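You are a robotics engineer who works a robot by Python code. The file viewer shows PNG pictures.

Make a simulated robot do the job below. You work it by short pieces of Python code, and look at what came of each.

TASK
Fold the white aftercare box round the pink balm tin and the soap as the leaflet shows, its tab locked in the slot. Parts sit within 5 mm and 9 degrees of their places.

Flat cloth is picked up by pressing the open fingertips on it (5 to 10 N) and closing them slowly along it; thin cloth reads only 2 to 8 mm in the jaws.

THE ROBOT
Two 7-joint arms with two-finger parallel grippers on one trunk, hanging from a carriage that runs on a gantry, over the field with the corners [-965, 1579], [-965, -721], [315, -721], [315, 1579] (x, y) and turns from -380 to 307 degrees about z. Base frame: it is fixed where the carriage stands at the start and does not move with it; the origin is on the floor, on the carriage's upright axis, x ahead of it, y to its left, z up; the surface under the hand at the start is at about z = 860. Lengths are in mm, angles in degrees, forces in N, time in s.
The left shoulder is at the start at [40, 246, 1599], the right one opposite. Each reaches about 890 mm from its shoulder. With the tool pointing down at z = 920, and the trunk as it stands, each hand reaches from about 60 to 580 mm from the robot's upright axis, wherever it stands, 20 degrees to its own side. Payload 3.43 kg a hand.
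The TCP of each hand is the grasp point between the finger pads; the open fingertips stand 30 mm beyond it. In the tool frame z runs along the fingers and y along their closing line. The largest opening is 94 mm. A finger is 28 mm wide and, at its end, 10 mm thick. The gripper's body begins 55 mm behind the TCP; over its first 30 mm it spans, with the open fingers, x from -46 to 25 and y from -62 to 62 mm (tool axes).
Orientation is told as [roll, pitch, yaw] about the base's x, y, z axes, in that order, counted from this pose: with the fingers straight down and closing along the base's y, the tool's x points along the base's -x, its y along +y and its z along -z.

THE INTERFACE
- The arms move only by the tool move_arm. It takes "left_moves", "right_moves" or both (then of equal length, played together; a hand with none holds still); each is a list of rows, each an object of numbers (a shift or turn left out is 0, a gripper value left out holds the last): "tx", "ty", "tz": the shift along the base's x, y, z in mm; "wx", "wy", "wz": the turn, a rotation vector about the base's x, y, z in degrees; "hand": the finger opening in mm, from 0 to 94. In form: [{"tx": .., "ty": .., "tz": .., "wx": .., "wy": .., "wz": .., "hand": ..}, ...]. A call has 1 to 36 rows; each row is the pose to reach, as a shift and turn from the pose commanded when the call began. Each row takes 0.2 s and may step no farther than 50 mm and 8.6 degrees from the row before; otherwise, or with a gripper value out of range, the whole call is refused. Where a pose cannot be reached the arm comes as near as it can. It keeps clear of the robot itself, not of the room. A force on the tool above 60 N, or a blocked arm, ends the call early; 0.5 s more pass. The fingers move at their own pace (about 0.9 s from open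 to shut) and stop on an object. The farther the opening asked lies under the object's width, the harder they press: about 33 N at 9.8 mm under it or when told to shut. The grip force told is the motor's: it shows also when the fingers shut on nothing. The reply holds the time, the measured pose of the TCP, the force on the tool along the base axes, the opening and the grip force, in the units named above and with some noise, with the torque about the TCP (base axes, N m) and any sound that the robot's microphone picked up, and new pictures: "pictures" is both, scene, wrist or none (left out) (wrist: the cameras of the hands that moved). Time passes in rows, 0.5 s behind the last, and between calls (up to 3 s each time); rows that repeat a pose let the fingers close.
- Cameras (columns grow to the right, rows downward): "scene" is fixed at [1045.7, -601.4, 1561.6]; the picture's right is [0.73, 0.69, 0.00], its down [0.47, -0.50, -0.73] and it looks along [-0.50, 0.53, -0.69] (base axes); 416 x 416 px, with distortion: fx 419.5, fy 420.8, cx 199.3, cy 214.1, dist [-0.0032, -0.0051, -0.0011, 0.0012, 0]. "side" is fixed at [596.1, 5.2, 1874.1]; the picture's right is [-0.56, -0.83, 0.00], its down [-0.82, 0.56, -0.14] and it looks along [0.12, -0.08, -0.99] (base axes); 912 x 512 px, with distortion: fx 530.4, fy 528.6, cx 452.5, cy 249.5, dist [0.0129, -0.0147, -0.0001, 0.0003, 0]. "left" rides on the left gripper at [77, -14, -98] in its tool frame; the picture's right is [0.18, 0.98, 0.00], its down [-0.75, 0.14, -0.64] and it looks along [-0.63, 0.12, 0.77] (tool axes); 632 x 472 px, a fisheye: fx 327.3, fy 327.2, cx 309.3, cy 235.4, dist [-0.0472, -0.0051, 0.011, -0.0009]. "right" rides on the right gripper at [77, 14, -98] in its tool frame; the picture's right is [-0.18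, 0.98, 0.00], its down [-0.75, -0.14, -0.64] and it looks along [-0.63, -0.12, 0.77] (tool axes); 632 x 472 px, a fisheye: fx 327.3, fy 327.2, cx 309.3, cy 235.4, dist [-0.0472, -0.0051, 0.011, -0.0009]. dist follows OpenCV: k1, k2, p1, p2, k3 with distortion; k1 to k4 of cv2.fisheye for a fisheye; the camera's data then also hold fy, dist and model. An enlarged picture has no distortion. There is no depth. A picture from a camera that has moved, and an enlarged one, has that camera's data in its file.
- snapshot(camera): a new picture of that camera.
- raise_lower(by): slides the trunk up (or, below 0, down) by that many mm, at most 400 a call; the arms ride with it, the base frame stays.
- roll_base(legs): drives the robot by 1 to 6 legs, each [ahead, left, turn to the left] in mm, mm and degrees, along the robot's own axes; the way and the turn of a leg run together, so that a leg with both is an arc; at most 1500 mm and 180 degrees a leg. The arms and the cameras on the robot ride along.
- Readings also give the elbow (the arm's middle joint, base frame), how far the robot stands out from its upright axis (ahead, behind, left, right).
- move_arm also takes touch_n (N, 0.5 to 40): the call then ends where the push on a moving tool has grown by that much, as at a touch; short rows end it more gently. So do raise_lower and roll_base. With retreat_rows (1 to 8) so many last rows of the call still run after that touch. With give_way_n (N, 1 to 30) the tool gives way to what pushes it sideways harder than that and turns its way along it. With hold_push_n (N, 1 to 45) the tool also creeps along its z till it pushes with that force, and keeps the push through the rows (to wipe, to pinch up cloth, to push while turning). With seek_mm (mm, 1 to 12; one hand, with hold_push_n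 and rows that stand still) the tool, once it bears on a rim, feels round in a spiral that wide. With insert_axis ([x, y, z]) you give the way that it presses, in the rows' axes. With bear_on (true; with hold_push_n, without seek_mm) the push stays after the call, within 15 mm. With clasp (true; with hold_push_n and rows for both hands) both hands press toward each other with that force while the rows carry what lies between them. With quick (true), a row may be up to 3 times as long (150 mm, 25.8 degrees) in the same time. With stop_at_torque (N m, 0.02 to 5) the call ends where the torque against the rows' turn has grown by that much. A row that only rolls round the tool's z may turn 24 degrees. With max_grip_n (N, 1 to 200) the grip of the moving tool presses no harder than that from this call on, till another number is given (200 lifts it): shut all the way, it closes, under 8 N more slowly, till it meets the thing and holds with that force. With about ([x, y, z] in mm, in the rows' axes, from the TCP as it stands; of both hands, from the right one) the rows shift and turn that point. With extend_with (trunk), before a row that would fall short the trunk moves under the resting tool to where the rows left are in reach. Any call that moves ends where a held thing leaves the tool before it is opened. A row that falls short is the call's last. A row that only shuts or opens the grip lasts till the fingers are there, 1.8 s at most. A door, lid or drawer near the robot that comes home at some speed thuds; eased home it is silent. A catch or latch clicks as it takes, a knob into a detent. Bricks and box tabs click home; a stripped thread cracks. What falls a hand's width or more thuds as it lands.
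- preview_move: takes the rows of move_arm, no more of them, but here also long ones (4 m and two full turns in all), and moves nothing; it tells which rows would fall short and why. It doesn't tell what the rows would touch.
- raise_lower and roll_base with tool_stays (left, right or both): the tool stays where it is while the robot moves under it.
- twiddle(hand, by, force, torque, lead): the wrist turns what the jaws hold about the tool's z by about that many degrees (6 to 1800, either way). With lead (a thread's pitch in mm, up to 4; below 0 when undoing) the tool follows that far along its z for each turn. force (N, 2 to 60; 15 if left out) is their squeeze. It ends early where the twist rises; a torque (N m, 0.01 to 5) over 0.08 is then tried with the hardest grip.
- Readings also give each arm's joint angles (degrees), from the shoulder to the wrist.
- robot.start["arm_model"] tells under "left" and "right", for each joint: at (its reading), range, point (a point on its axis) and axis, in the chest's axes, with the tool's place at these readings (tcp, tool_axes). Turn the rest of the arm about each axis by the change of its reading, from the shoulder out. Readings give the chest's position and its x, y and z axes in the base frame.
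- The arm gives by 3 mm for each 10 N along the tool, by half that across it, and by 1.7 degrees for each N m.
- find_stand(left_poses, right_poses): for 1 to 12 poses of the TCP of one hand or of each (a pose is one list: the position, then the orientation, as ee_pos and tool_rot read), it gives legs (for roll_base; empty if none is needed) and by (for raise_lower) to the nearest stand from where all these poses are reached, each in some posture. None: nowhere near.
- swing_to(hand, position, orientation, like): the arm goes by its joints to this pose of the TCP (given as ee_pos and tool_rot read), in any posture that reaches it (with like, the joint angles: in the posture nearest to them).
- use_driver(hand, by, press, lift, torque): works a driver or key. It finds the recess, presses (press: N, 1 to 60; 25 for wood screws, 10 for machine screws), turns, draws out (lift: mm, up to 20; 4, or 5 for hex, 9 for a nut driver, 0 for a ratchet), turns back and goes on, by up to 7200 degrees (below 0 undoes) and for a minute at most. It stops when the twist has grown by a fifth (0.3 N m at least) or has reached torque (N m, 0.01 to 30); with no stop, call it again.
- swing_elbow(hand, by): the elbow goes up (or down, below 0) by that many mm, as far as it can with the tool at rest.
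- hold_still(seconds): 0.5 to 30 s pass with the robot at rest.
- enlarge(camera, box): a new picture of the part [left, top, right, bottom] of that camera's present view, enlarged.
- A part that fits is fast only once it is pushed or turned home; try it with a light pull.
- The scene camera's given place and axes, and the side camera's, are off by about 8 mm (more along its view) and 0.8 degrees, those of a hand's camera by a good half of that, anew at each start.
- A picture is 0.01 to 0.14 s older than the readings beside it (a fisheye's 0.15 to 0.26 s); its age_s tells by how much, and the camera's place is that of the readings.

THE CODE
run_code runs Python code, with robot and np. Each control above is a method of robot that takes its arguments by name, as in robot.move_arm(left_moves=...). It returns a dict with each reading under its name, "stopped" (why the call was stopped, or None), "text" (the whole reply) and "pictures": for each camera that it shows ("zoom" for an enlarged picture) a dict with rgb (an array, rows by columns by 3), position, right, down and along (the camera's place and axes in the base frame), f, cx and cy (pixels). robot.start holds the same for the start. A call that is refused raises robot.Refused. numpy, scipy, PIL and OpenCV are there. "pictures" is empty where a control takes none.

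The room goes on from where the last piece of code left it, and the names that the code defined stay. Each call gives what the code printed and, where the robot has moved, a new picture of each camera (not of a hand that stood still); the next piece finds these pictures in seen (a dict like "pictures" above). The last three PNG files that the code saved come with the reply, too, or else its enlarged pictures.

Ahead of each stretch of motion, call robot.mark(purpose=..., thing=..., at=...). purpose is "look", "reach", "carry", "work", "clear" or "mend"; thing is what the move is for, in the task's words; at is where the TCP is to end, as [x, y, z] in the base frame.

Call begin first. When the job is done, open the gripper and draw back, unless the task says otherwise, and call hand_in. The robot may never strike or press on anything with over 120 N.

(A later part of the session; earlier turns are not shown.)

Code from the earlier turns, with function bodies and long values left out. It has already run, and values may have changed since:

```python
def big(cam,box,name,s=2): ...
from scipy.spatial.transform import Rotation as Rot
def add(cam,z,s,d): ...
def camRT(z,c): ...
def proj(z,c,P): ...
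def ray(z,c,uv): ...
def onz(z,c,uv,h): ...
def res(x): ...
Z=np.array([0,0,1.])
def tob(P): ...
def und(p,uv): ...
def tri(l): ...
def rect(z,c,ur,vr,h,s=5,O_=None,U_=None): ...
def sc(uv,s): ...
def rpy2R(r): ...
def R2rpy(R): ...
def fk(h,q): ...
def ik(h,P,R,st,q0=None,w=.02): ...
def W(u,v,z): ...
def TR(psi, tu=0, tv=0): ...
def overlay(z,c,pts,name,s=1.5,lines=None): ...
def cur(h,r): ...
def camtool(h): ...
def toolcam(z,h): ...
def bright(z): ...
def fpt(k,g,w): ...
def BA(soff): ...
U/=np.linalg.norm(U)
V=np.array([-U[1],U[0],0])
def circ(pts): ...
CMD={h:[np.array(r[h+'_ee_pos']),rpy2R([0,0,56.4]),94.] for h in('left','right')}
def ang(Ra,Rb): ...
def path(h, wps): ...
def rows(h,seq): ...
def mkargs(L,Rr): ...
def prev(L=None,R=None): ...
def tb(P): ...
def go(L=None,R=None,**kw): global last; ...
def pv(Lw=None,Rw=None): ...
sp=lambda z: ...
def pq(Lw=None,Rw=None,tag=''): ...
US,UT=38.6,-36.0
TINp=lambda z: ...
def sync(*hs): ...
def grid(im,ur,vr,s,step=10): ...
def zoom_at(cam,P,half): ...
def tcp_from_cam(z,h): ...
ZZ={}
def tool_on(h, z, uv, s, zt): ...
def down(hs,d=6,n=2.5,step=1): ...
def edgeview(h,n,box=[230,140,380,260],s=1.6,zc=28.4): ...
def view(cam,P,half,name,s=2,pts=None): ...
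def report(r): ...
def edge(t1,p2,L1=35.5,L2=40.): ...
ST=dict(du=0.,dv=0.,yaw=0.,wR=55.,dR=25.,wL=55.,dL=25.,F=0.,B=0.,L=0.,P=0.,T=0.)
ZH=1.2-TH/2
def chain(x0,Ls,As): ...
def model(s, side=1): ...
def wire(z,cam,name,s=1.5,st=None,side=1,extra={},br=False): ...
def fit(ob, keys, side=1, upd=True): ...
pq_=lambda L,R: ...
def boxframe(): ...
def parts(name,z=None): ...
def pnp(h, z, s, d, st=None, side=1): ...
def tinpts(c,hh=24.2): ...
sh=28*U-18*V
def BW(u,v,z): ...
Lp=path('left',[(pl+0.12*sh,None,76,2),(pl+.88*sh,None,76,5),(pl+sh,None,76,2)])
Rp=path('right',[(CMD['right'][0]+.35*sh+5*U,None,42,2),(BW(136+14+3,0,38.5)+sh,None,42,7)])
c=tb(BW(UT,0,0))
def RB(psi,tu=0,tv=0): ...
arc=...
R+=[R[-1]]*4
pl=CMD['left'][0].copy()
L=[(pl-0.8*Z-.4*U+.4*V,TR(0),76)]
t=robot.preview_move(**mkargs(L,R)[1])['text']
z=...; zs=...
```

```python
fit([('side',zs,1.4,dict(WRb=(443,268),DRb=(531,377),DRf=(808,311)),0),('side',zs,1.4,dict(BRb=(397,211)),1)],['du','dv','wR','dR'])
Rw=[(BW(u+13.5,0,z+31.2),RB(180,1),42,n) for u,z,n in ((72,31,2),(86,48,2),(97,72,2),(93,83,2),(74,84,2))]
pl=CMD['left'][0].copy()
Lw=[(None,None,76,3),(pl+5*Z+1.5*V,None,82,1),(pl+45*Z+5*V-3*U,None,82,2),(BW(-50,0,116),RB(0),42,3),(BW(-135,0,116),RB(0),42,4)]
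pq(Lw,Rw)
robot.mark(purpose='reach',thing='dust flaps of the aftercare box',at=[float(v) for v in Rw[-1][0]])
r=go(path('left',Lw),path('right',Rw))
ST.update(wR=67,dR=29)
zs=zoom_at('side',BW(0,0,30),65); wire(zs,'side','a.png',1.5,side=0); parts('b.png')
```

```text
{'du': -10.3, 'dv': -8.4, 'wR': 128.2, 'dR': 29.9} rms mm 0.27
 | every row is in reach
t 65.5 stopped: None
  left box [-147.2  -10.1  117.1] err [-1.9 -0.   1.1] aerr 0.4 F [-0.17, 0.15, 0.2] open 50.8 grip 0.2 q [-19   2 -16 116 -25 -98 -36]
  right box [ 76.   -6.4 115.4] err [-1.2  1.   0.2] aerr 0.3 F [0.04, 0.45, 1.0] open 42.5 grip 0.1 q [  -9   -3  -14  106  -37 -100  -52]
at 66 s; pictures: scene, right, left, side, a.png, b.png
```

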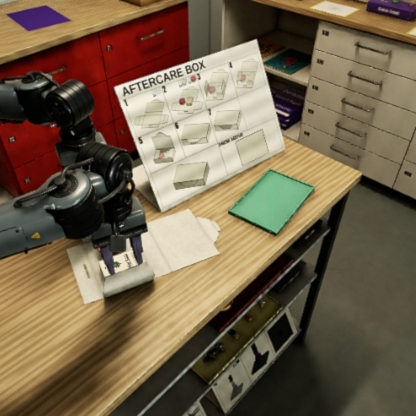

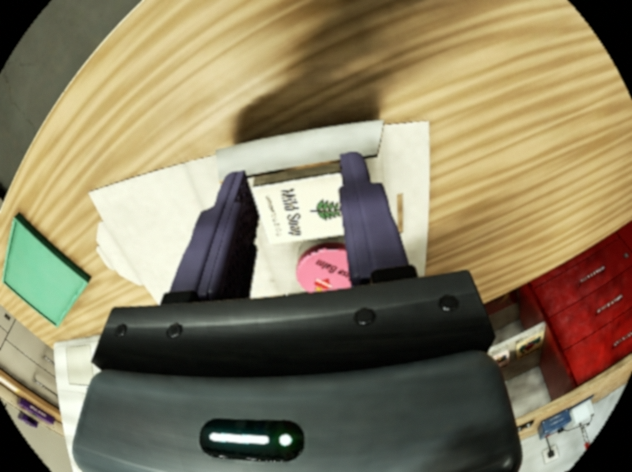

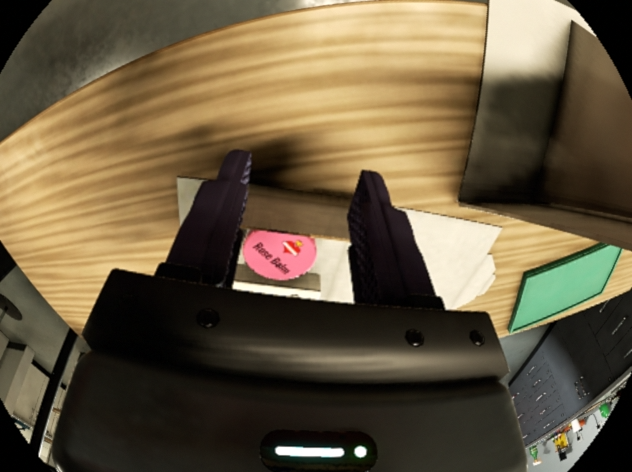

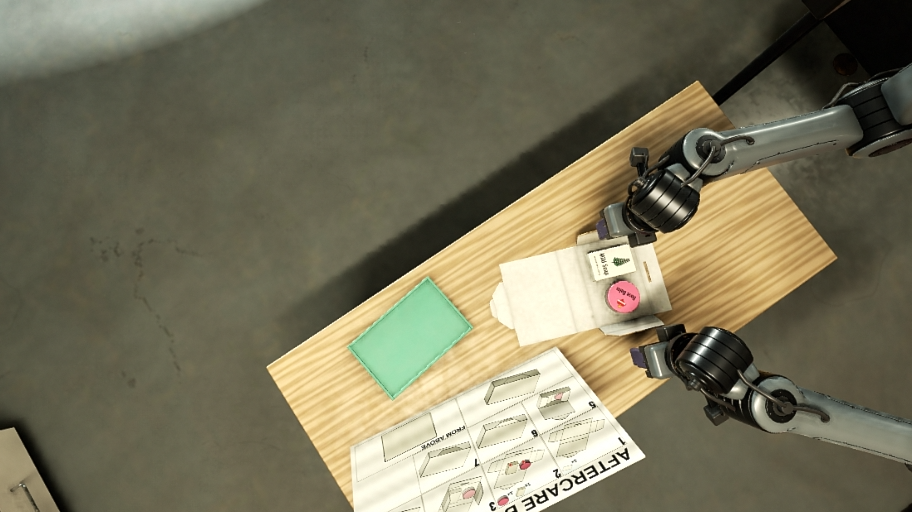

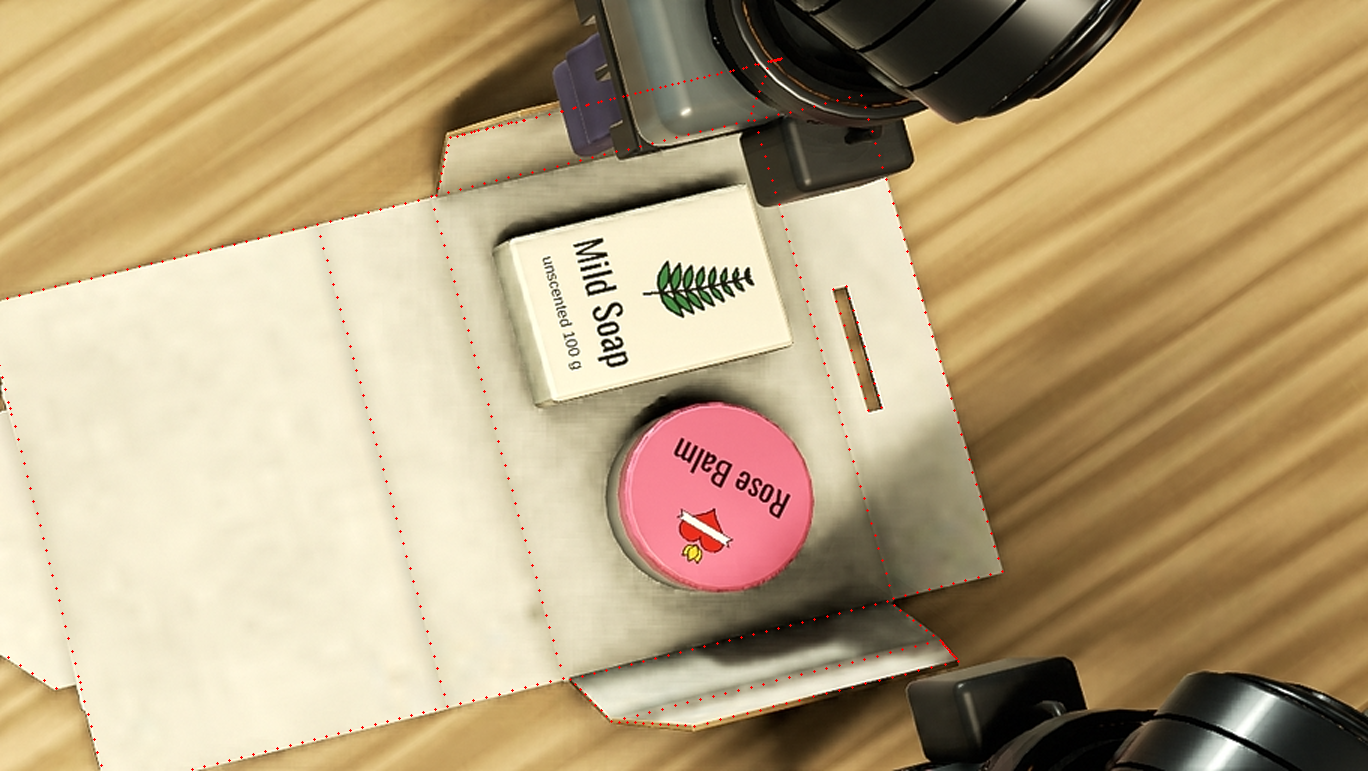

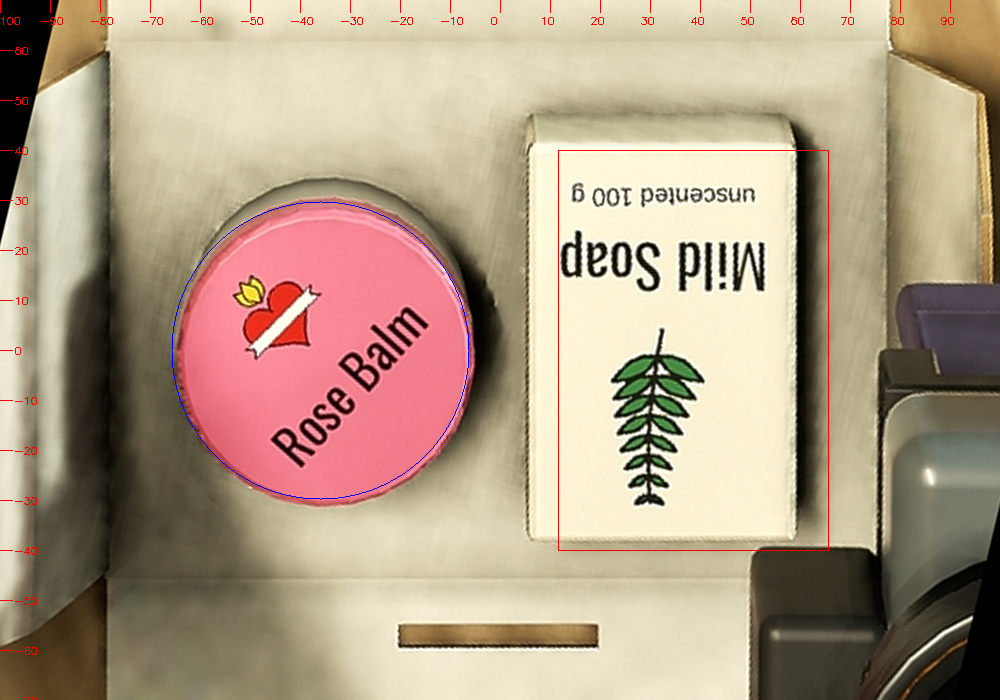

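```python
fit([('side',zs,1.5,dict(WLb=(610,722),DLb=(695,728),DLf=(958,663),WRb=(447,134)),0),('side',zs,1.5,dict(FL=(1003,573),BLb=(568,678),BRb=(437,195),SRi=(833,290),SLo=(882,408)),1)],['du','dv','yaw','wL','dL','wR'])
def fl(t1,p2,s=40):
    a,d=np.radians(t1),np.radians(t1+p2)
    return np.array([80.4+35.5*np.cos(a)+s*np.cos(d)+.95*np.sin(d),ZH+35.5*np.sin(a)+s*np.sin(d)-.95*np.cos(d)])
def flappath(start,ov=11):
    out=[]
    for t1,p2 in start+[(70,56),(72,67),(74,78),(76,90),(77,103)]:
        e=fl(t1,p2); out.append((e[0]+ov,e[1]-.4))
    for t1,p2 in ((73,111),(70,116),(68,119)):
        e=fl(t1,p2,40-ov); out.append((e[0],e[1]-1))
    return out
fp=flappath([(65,32),(68,45)]); print(np.round(fp,1).tolist())
e0=fl(ST['wL'],ST['dL']); print(e0)
L=path('left',[(BW(-(e0[0]+11-14)-4,0,113),RB(0),42,2),(BW(-(e0[0]+11-14),0,e0[1]+31.5+2),None,42,2)])
L+=[(BW(-(u-14),0,z+31.5),RB(0),42) for u,z in fp]; L+=[L[-1]]*3
t=robot.preview_move(**mkargs(L,None)[1])['text']; print(t)
if 'short' not in t:
    robot.mark(purpose='work',thing='left dust flap of the aftercare box',at=[float(v) for v in L[-1][0]])
    r=go(L)
    ST.update(wL=68,dL=119)
    zs=zoom_at('side',BW(-30,0,20),55); wire(zs,'side','a.png',1.4,side=-1)
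    z=robot.enlarge(camera='left',box=[130,60,470,320])['pictures']['zoom']; ZZ['left']=z; wire(z,'left','c.png',1.6,side=-1,br=True)
```

```text
{'du': -10.5, 'dv': -8.2, 'yaw': 0.6, 'wL': 68.5, 'dL': 15.6, 'wR': 64.3} rms mm 0.30
[[102.5, 71.8], [89.9, 70.0], [80.8, 66.1], [72.8, 60.6], [66.3, 53.6], [61.4, 44.9], [59.4, 35.4], [61.8, 32.1], [63.6, 30.5], [64.8, 29.6]]
[98.5 73. ]
every row is in reach
t 69.3 stopped: None
  left box [-61.7 -10.6  61.1] err [-0.4 -1.9 -0. ] aerr 0.4 Fmean [0.49, 0.33, 1.09] open 42.5 grip 0.1 q [ -6   4 -33  98 -22 -90 -22]
  right box [ 76.1  -6.4 115.3] err [-1.1  0.9  0.1] aerr 0.3 Fmean [0.02, 0.18, 0.0] open 42.5 grip 0.0 q [  -9   -3  -14  106  -37 -100  -52]
at 69 s; pictures: scene, left, side, a.png, c.png
```

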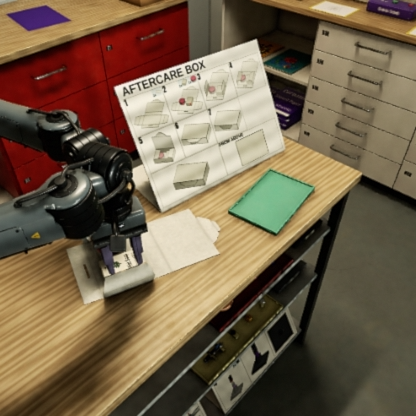

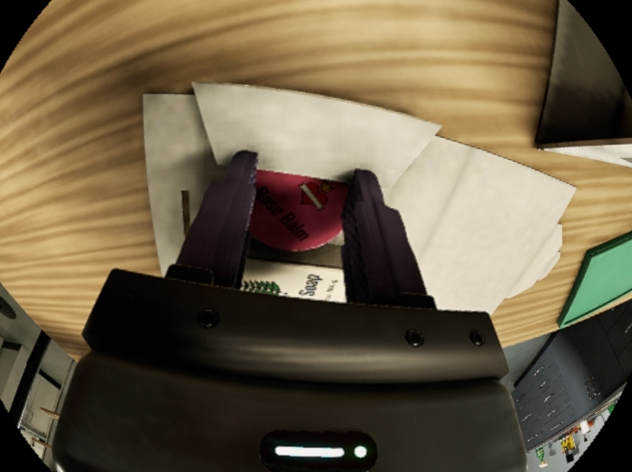

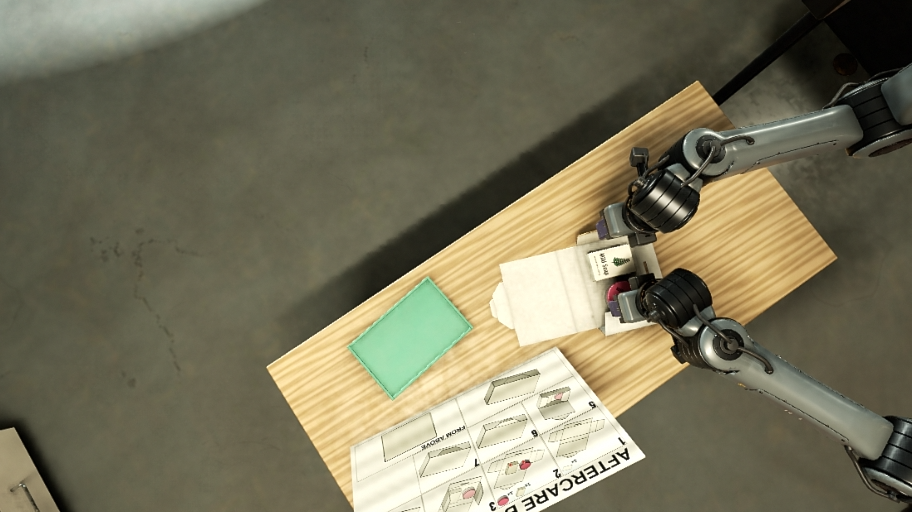

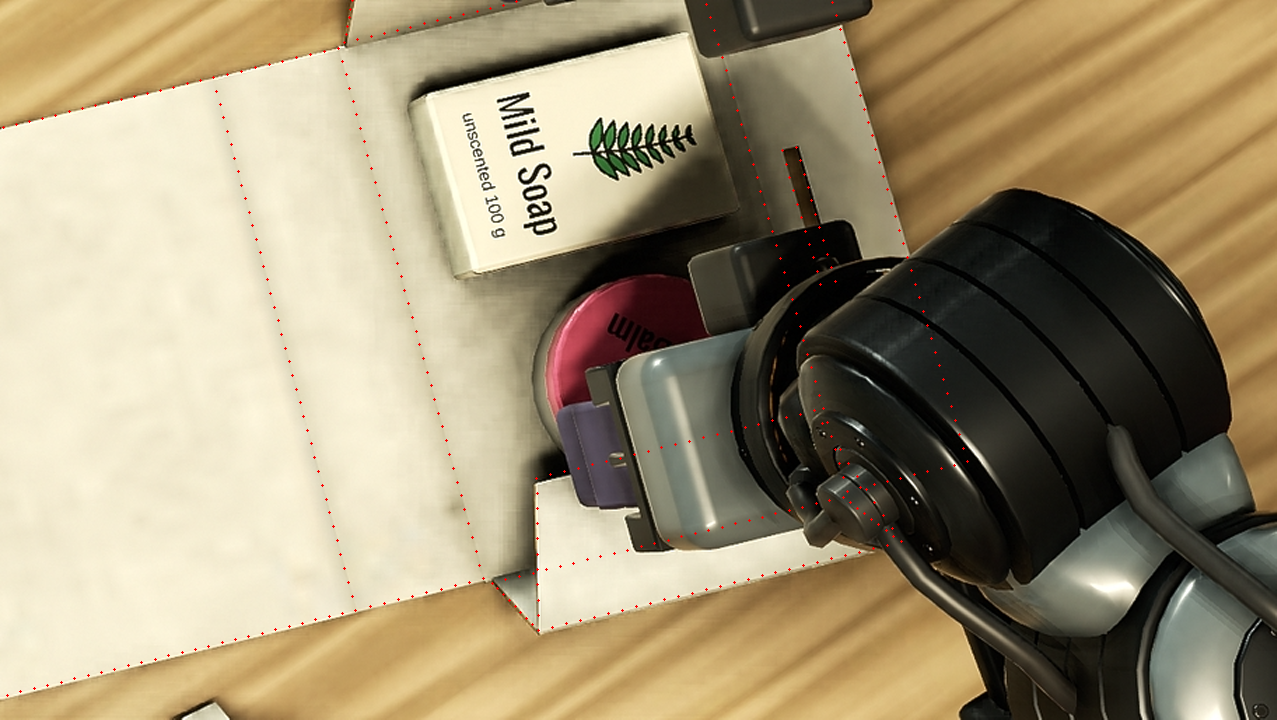

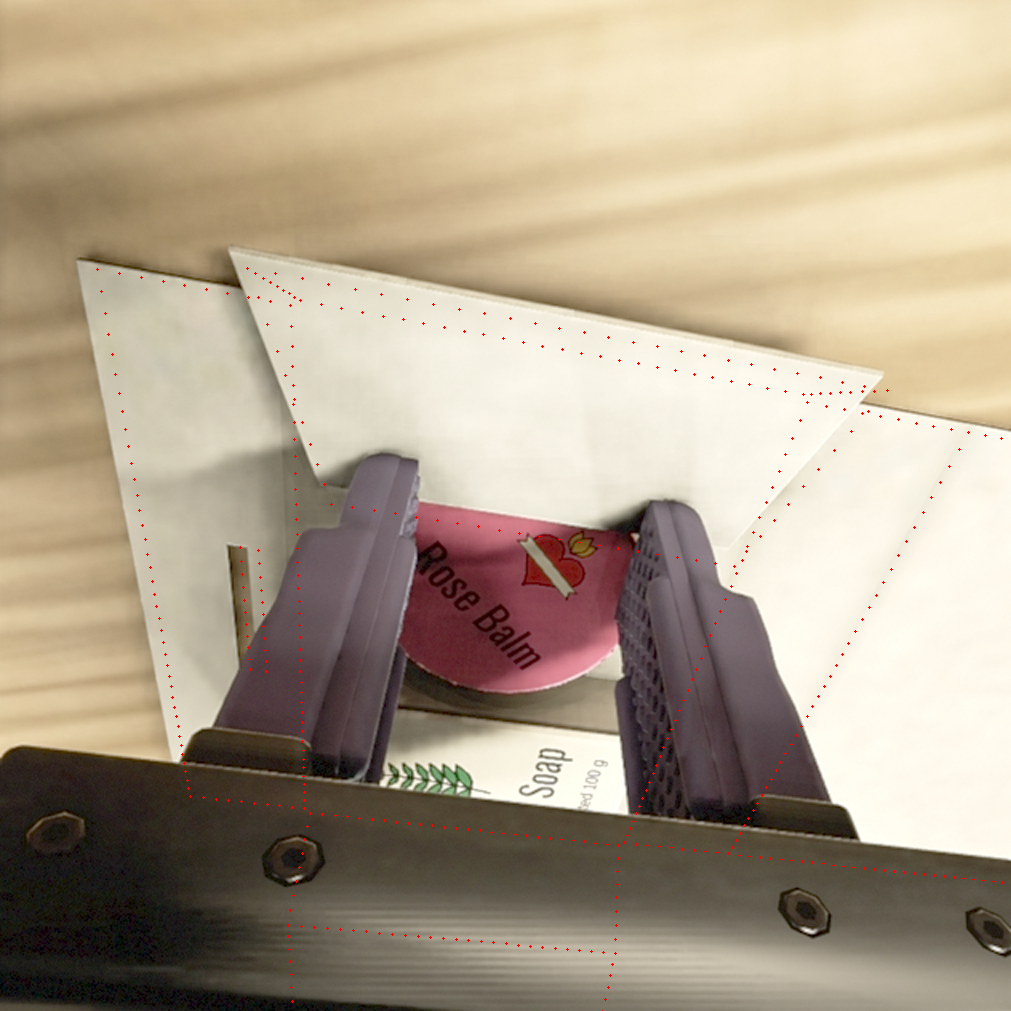

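```python
fit([('side',zs,1.4,dict(WLb=(539,632),DLb=(538,483)),-1)],['wL','dL'])
Lw=[(BW(-48,0,76),None,42,2),(BW(-60,-5,102),RB(3),42,2),(BW(-75,-75,104),RB(40),60,5),(BW(-35,-140,70),RB(88),94,6)]
Lp=path('left',Lw)
e0=fl(ST['wR'],ST['dR']); fp=flappath([(64,40),(68,48)]); print(e0,np.round(fp,1).tolist())
Rp=path('right',[(None,None,42,5),(BW(e0[0]+11-14,0,e0[1]+31.2+2),RB(180),42,3)])+[(BW(u-14,0,z+31.2),RB(180),42) for u,z in fp]; Rp+=[Rp[-1]]*3
t=robot.preview_move(**mkargs(Lp,Rp)[1])['text']; print(t)
if 'short' not in t:
    robot.mark(purpose='work',thing='right dust flap of the aftercare box',at=[float(v) for v in Rp[-1][0]])
    r=go(Lp,Rp)
    ST.update(wR=68,dR=119,wL=68,dL=62)
    zs=zoom_at('side',BW(0,0,20),60); wire(zs,'side','a.png',1.4,side=-1)
    z=robot.enlarge(camera='left',box=[130,120,470,320])['pictures']['zoom']; ZZ['left']=z; wire(z,'left','c.png',1.6,side=-1,br=True)
```

```text
{'wL': 66.2, 'dL': 120.2} rms mm 0.39
[94.4 72.2] [[98.2, 70.8], [88.0, 69.1], [80.8, 66.1], [72.8, 60.6], [66.3, 53.6], [61.4, 44.9], [59.4, 35.4], [61.8, 32.1], [63.6, 30.5], [64.8, 29.6]]
every row is in reach
t 73.6 stopped: None
  left box [ -45.2 -148.9   69.9] err [-1.1 -0.4 -0.1] aerr 0.3 Fmean [0.29, -0.08, -0.31] open 93.9 grip 0.1 q [ -7  16 -65 108  16 -91  61]
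  right box [38.8 -8.3 61.4] err [-1.5 -0.6  0.6] aerr 0.1 Fmean [-0.19, 0.1, 1.13] open 42.5 grip 0.1 q [ -5   2 -25  96 -34 -90 -44]
at 74 s; pictures: scene, right, left, side, a.png, c.png
```

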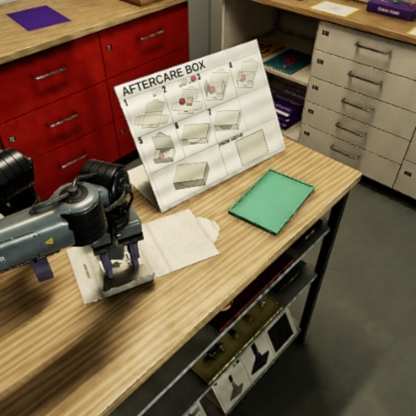

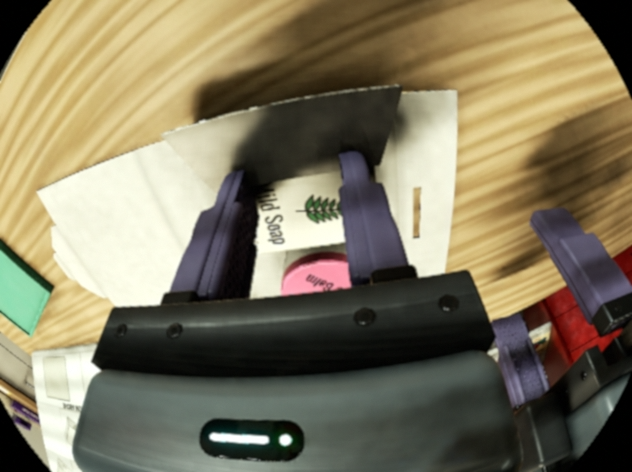

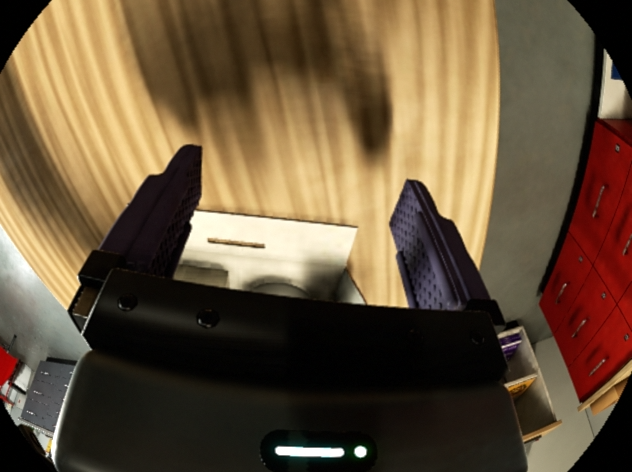

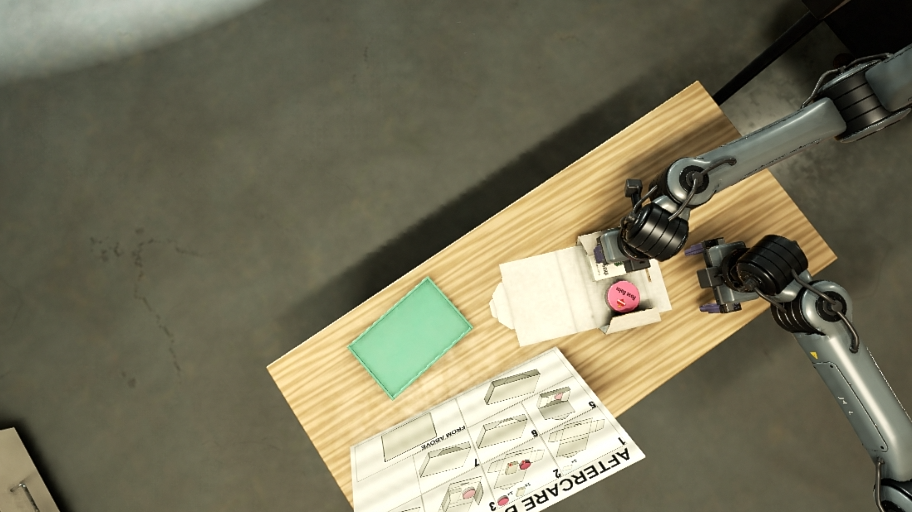

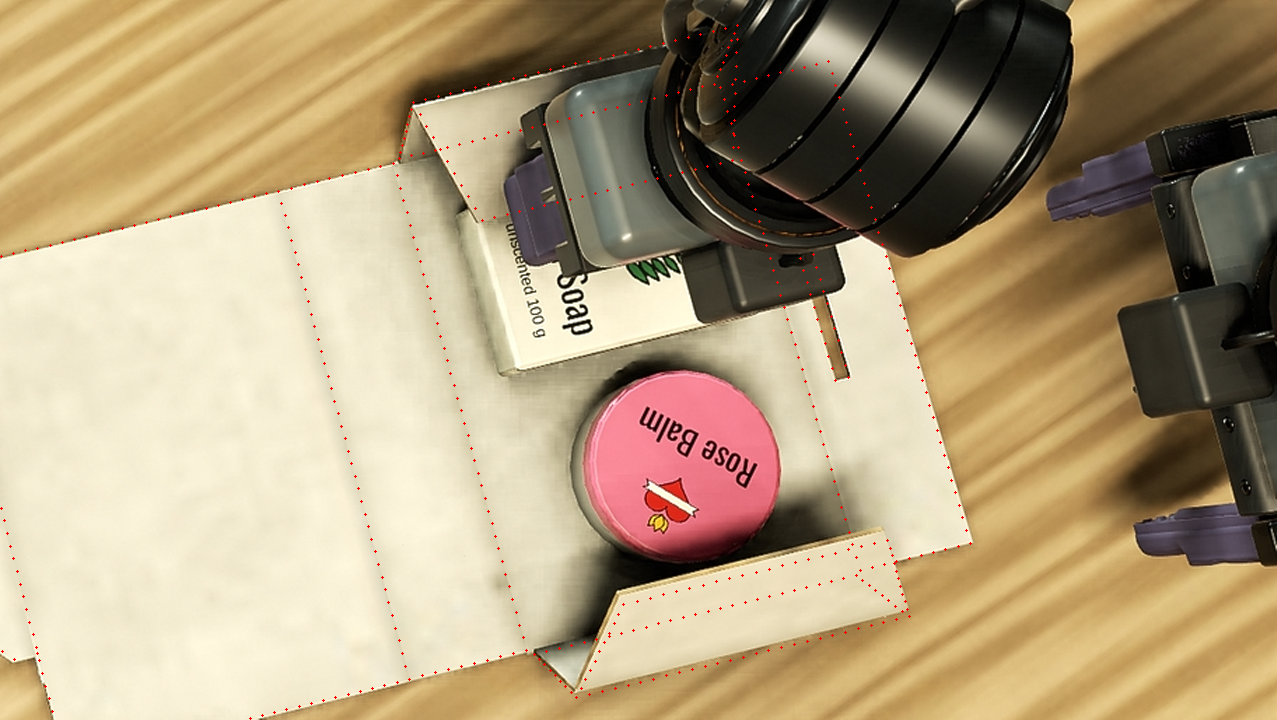

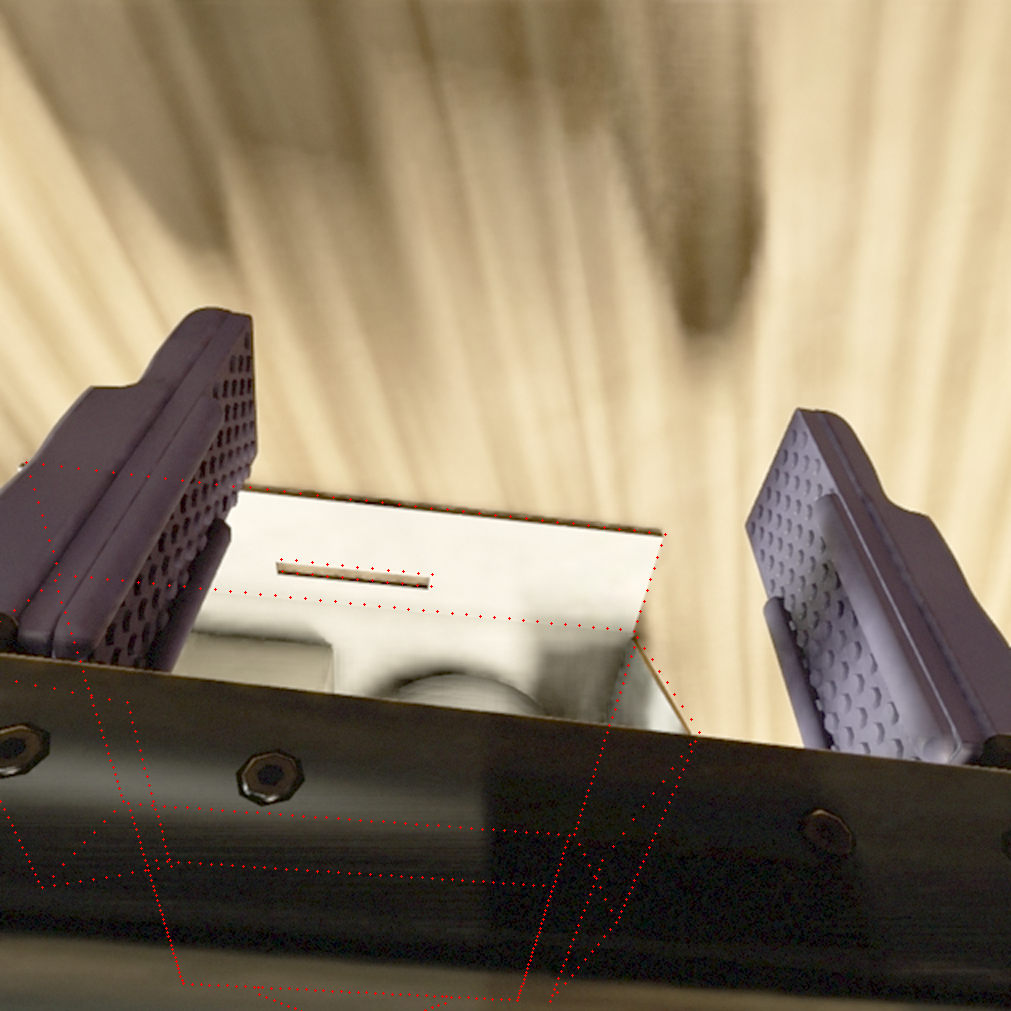

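```python
fit([('side',zs,1.4,dict(WLb=(577,692),DLb=(620,596),DLf=(886,534),WLf=(907,610),WRb=(413,103),DRb=(478,221)),-1)],['wL','dL','wR','dR'])
so=np.array([32.2,2.0])
Rw=[(BW(47,0,76),None,42,2),(BW(52,1,101),None,60,2),(BW(34,so[1],92),None,94,2),(BW(so[0]-1,so[1],66),None,94,4)]
robot.mark(purpose='mend',thing='soap',at=[float(v) for v in BW(so[0]-1,so[1],36)])
pq(None,Rw); r=go(None,path('right',Rw))
ST.update(wR=65,dR=62)
z=robot.enlarge(camera='right',box=[130,40,470,320])['pictures']['zoom']; ZZ['right']=z
wire(z,'right','a.png',1.6,extra={f's{i}{j}':BW(so[0]+27*i,so[1]+40*j,24.6) for i in(-1,1) for j in(-1,1)})
print(tb(tcp_from_cam(z,'right')[0]))
```

```text
{'wL': 71.0, 'dL': 59.9, 'wR': 68.7, 'dR': 124.2} rms mm 0.28
 | every row is in reach
t 76.1 stopped: None
  left box [ -45.2 -148.9   69.9] err [-1.1 -0.4 -0.1] aerr 0.3 F [0.3, 0.33, 0.5] open 93.9 grip 0.0 q [ -7  16 -65 108  16 -91  61]
  right box [19.  -6.  65.9] err [-1.7 -0.2 -0.1] aerr 0.2 F [-0.18, 0.47, 0.1] open 93.7 grip 0.1 q [ -4   1 -27  95 -34 -91 -42]
[20.3 -5.4 65.1]
at 76 s; pictures: scene, right, side, a.png
```

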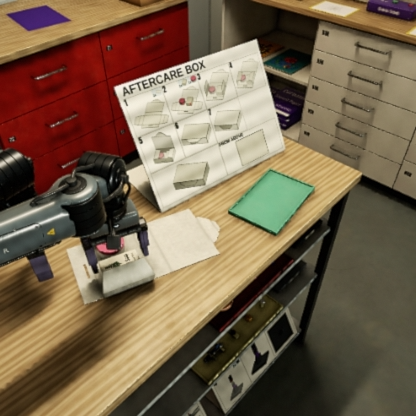

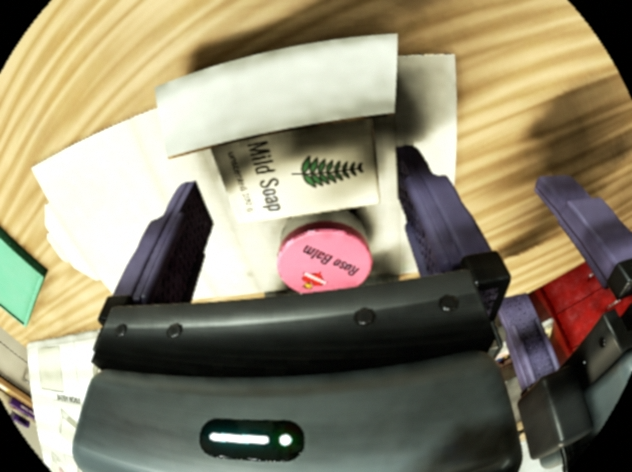

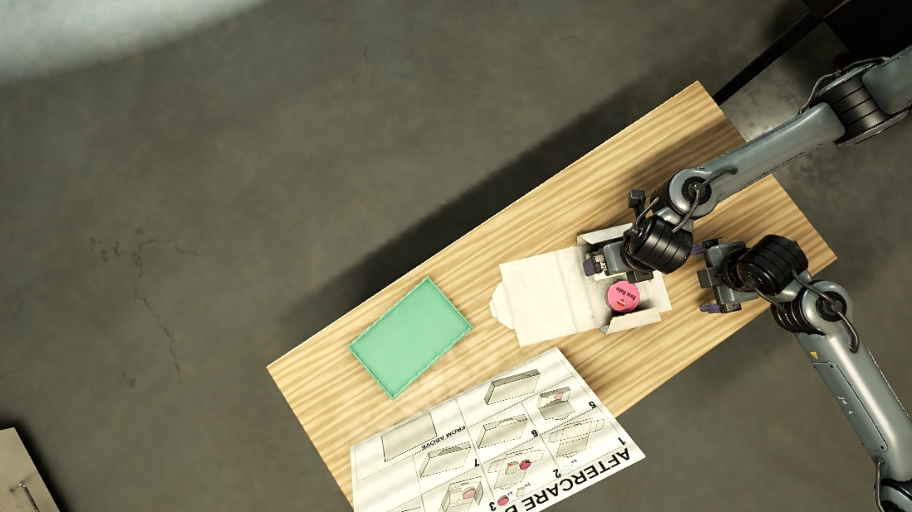

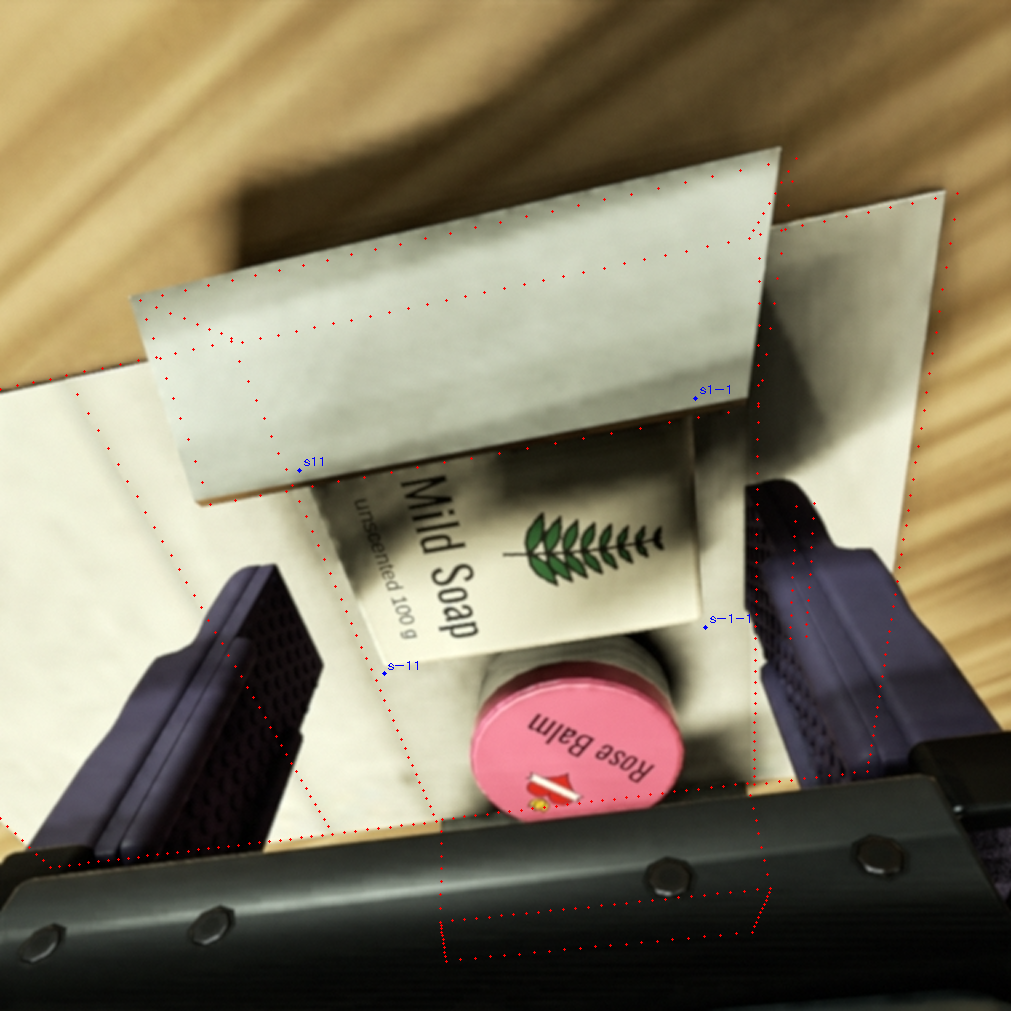

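```python
g=BW(so[0]-1,so[1],36)
r=go(None,path('right',[(g,None,94,3)])+[(g,RB(180),65)],max_grip_n=12)
g2=BW(so[0]-1+6.6,so[1]-1.6,36)
r=go(None,path('right',[(g+2.5*Z+1*U,None,65,1),(g2+2.5*Z,None,65,2),(g2-0.7*Z,None,65,1)])+[(g2-.7*Z,RB(180),65)]*2)
parts('b.png')
```

```text
t 78.9 stopped: None
  left box [ -45.  -149.    69.9] err [-1.  -0.4 -0.1] aerr 0.3 F [0.39, -0.17, -0.4] open 93.9 grip 0.1 q [ -7  16 -65 108  16 -91  61]
  right box [21.4 -5.2 36.4] err [0.7 0.7 0.4] aerr 0.2 F [-0.57, 0.64, -0.8] open 79.8 grip 10.0 q [ -2   4 -30  90 -32 -86 -40]
t 80.2 stopped: None
  left box [ -45.3 -148.9   69.9] err [-1.2 -0.4 -0.1] aerr 0.3 Fmean [-0.27, -0.26, 0.37] open 93.9 grip 0.0 q [ -7  16 -65 108  16 -91  61]
  right box [25.2 -7.  36.2] err [-2.1  0.4  0.9] aerr 0.2 Fmean [-0.61, -0.1, 0.6] open 79.8 grip 10.0 q [ -3   4 -30  91 -32 -86 -40]
at 80 s; pictures: scene, right, side, b.png
```

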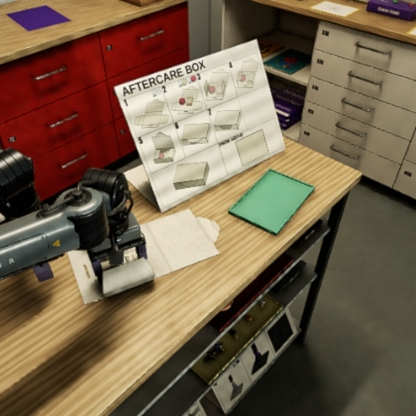

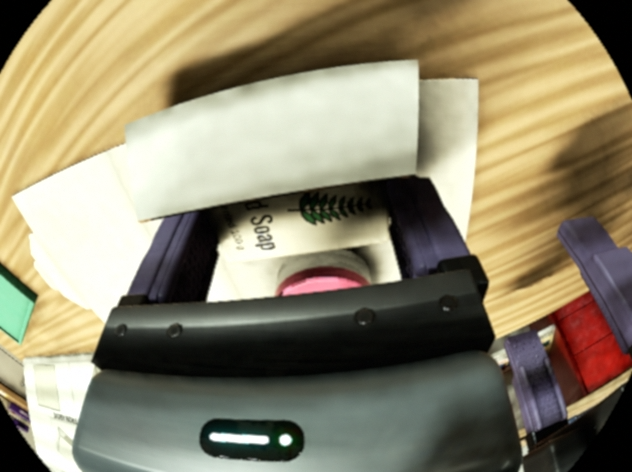

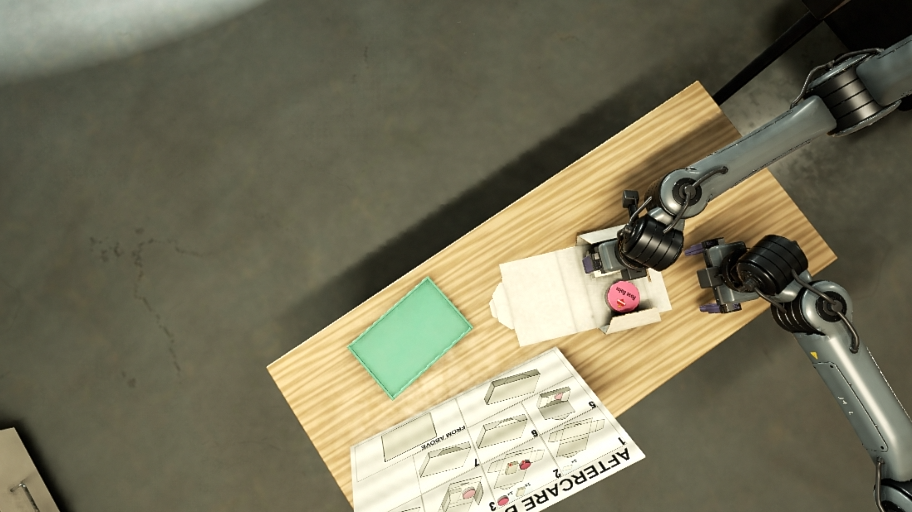

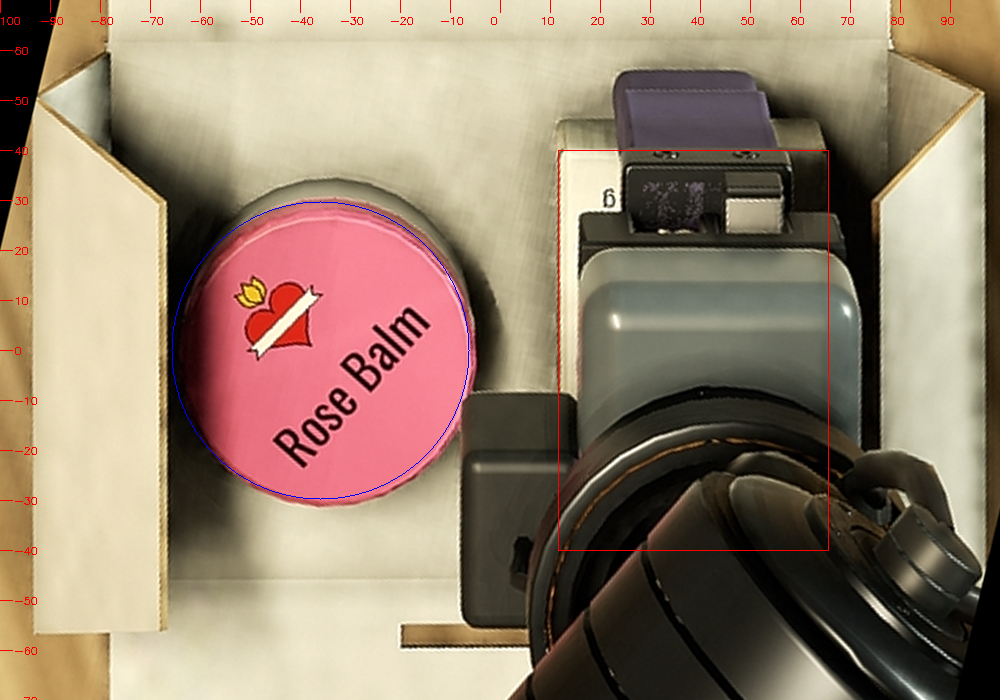

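```python
def pose(P,R): return [float(v) for v in P]+[float(v) for v in R2rpy(R)]
p=CMD['right'][0]
Rbase=[(p+45*Z,None,94,1),(BW(20,70,85),RB(135),60,6),(BW(10,105,45),RB(90),60,6)]
pq(None,Rbase,'hold')
pq(None,Rbase+[(BW(0,262,45),RB(90),0,4),(BW(0,262,31),None,0,1)],'tab')
pq(None,Rbase+[(BW(0,262,45),RB(90,0,5),0,4),(BW(0,262,31),None,0,1)],'tab tilt')
Lbase=[(BW(0,-112,40),RB(90,0,-1),94,3),(BW(0,-69,60),None,94,3)]
pq(Lbase+[(BW(0,-86,50),RB(90,0,45),94,6)],[(w[0],w[1],w[2],w[3]) for w in Rbase[:1]]+[(BW(20,110,85),RB(135),60,6)],'front')
Rposes=[pose(BW(0,262,31),RB(90)),pose(BW(0,150,170),RB(90)),pose(BW(0,40,190),RB(90)),pose(BW(0,30,70),RB(90))]
Lposes=[pose(BW(0,-69,60),RB(90)),pose(BW(0,-86,50),RB(90,0,45)),pose(BW(0,-95,72),RB(90,0,30)),pose(BW(0,-85,35),RB(90,0,55))]
print(robot.find_stand(left_poses=Lposes,right_poses=Rposes)['text'])
for st in [(302,-564,56.3,1479),(302,-564,56.3,1420),(312,-520,60,1460),(312,-535,70,1460),(312,-560,75,1440)]:
    print(st)
    for h,ps in(('right',Rposes),('left',Lposes)):
        for q_ in ps:
            q,e,pts=ik(h,q_[:3],rpy2R(q_[3:]),st); print('  ',h,np.round(q).astype(int),round(e,1))
```

```text
hold | every row is in reach
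tab | right hand would fall short: row 16, 17, 18 (row 16: the arm is stretched; short by 6.0 mm and 0.0 degrees; the last pose is in reach with the trunk moved by -200.0 mm)
tab tilt | right hand would fall short: row 17, 18 (row 17: the arm would meet the robot's body; short by 16.0 mm and 1.0 degrees; the last pose is in reach with the trunk moved by -150.0 mm)
front | every row is in reach
legs: [[75.1, 40.5, 0.0]]
by: 0.0
(302, -564, 56.3, 1479)
   right [ 47 -22 -19  10   0 -57  15] 22.4
   right [  17  -11  -28   82   -5 -102   23] 0.0
   right [   2   -4  -35  106   -5 -110   27] 0.0
   right [  0   0 -36  91  -7 -92  30] 0.0
   left [ -5   5 -49  97 -10 -90  72] 0.0
   left [  35    3 -115   88  -33  -99  158] 0.0
   left [ 28  12 -99  99 -28 -94 138] 0.0
   left [  35   -4 -122   79  -36 -104  167] 0.0
(302, -564, 56.3, 1420)
   right [ 48 -22 -19  19   1 -70  15] 0.0
   right [  19  -12  -28   89   -4 -111   22] 0.0
   right [   4   -3  -37  114    0 -115   24] 15.0
   right [   0   -1  -35  100   -7 -101   29] 0.0
   left [  -6    4  -48  107  -11 -100   71] 0.0
   left [  31    7 -103   99  -42 -109  155] 0.0
   left [  21   13  -87  108  -35 -103  134] 0.0
   left [  33    2 -111   91  -44 -113  165] 0.0
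(312, -520, 60, 1460)
   right [ 30 -13 -22  45  -2 -77  18] 0.0
   right [   9   -6  -28   98   -4 -109   23] 0.0
   right [  -5    1  -34  119   -4 -114   29] 0.0
   right [ -8   5 -35 104  -7 -95  33] 0.0
   left [ -5   6 -57 100 -13 -93  79] 0.0
   left [  31   -1 -114   90  -38 -105  159] 0.0
   left [  25    7 -100  100  -33 -100  141] 0.0
   left [  31   -7 -122   80  -39 -109  168] 0.0
(312, -535, 70, 1460)
   right [ 25  -7 -15  56  -3 -81  21] 0.0
   right [   6   -3  -21  103   -1 -110   23] 0.0
   right [  -8    4  -28  123   -2 -114   30] 0.0
   right [-12   6 -28 108  -5 -94  34] 0.0
   left [ -2   2 -60  96 -13 -93  71] 0.0
   left [  37   -5 -121   89  -33  -99  153] 0.0
   left [  29    5 -104   99  -29  -95  132] 0.0
   left [  36  -12 -130   80  -35 -103  164] 0.0
(312, -560, 75, 1440)
   right [ 25  -5 -11  59  -3 -84  21] 0.0
   right [   8   -2  -17  105    0 -113   23] 0.0
   right [  -8    3  -24  125    0 -115   30] 7.3
   right [-12   5 -24 111  -3 -98  33] 0.0
   left [ -1  -1 -58  96 -13 -96  65] 0.0
   left [  41   -4 -121   94  -32  -97  148] 0.0
   left [  30    6 -102  102  -28  -94  125] 0.0
   left [  41  -11 -130   85  -36 -101  161] 0.0
at 80 s; pictures: scene, side
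```

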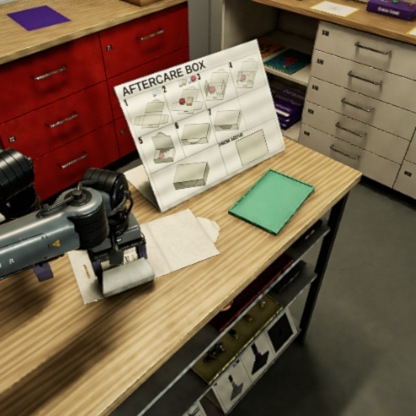

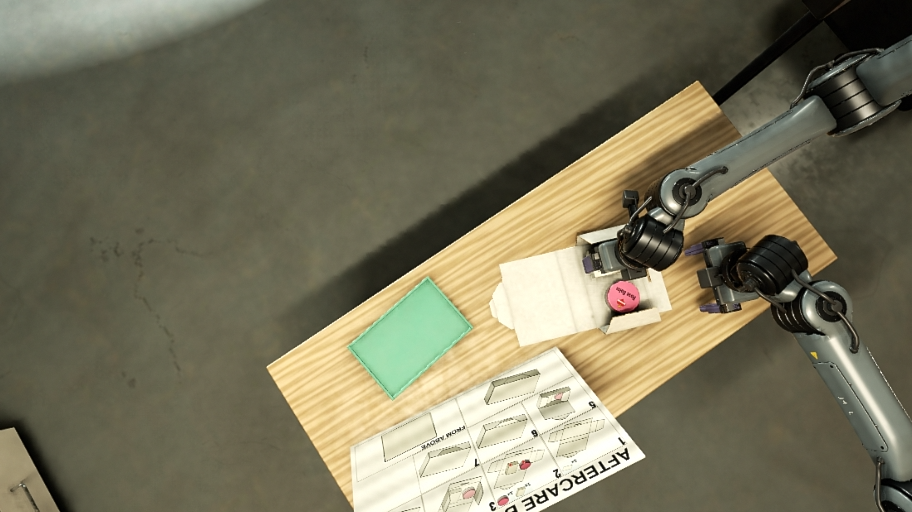

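```python
p=CMD['right'][0].copy()
robot.mark(purpose='clear',thing='soap',at=[float(v) for v in p+45*Z])
r=go(None,[(p,RB(180),94)])
robot.mark(purpose='reach',thing='lid of the aftercare box (hold it down)',at=[float(v) for v in BW(5,110,32)])
Rw=[(p+42*Z-2*U,None,94,3),(BW(22,70,84),RB(150),60,4),(BW(5,110,50),RB(90),60,8)]
r=go(None,path('right',Rw))
st0=r['robot x, y, heading']; th=70-st0[2]; ch=np.array([309-st0[0],-537-st0[1]])
a=np.radians(st0[2]+th/2); leg=np.array([[np.cos(a),np.sin(a)],[-np.sin(a),np.cos(a)]])@ch/np.sinc(th/360)
r=robot.roll_base(legs=[[float(leg[0]),float(leg[1]),float(th)]],tool_stays='both'); last=r; report(r); print(r['robot x, y, heading'],r['chest position'])
zs=zoom_at('side',BW(0,0,20),60); wire(zs,'side','a.png',1.4,side=-1); parts('b.png')
```

```text
t 81.0 stopped: None
  left box [ -45.  -149.    69.9] err [-1.  -0.4 -0.1] aerr 0.3 Fmean [0.29, -0.38, 0.14] open 93.9 grip 0.0 q [ -7  16 -65 108  16 -91  61]
  right box [27.  -7.1 34.8] err [-0.3  0.3 -0.5] aerr 0.2 Fmean [-0.19, -0.06, 1.18] open 93.9 grip 0.1 q [ -3   4 -30  91 -32 -86 -40]
t 84.5 stopped: None
  left box [ -45.1 -148.9   69.9] err [-1.  -0.3 -0.1] aerr 0.3 F [-1.26, -0.07, -0.3] open 93.9 grip 0.0 q [ -7  16 -65 108  16 -91  61]
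  right box [ -7.7 101.6  50.3] err [-1.1 -0.2  0.3] aerr 0.2 F [-0.04, 0.09, -0.3] open 59.8 grip 0.1 q [ 11  -8 -33  72   9 -86  12]
t 87.2 stopped: None
  left box [ -43.8 -149.    70.4] err [ 0.2 -0.5  0.4] aerr 0.4 F [0.45, -0.04, -0.7] open 93.9 grip 0.0 q [ -3  12 -74 104  12 -92  60]
  right box [ -5.7 101.9  50.3] err [1.  0.1 0.3] aerr 0.1 F [-0.13, 0.06, 0.2] open 59.8 grip 0.1 q [ -1   0 -25  90  12 -88  13]
[311.6, -538.9, 69.9] [311.4, -538.1, 1479.9]
at 87 s; pictures: scene, right, side, a.png, b.png
```

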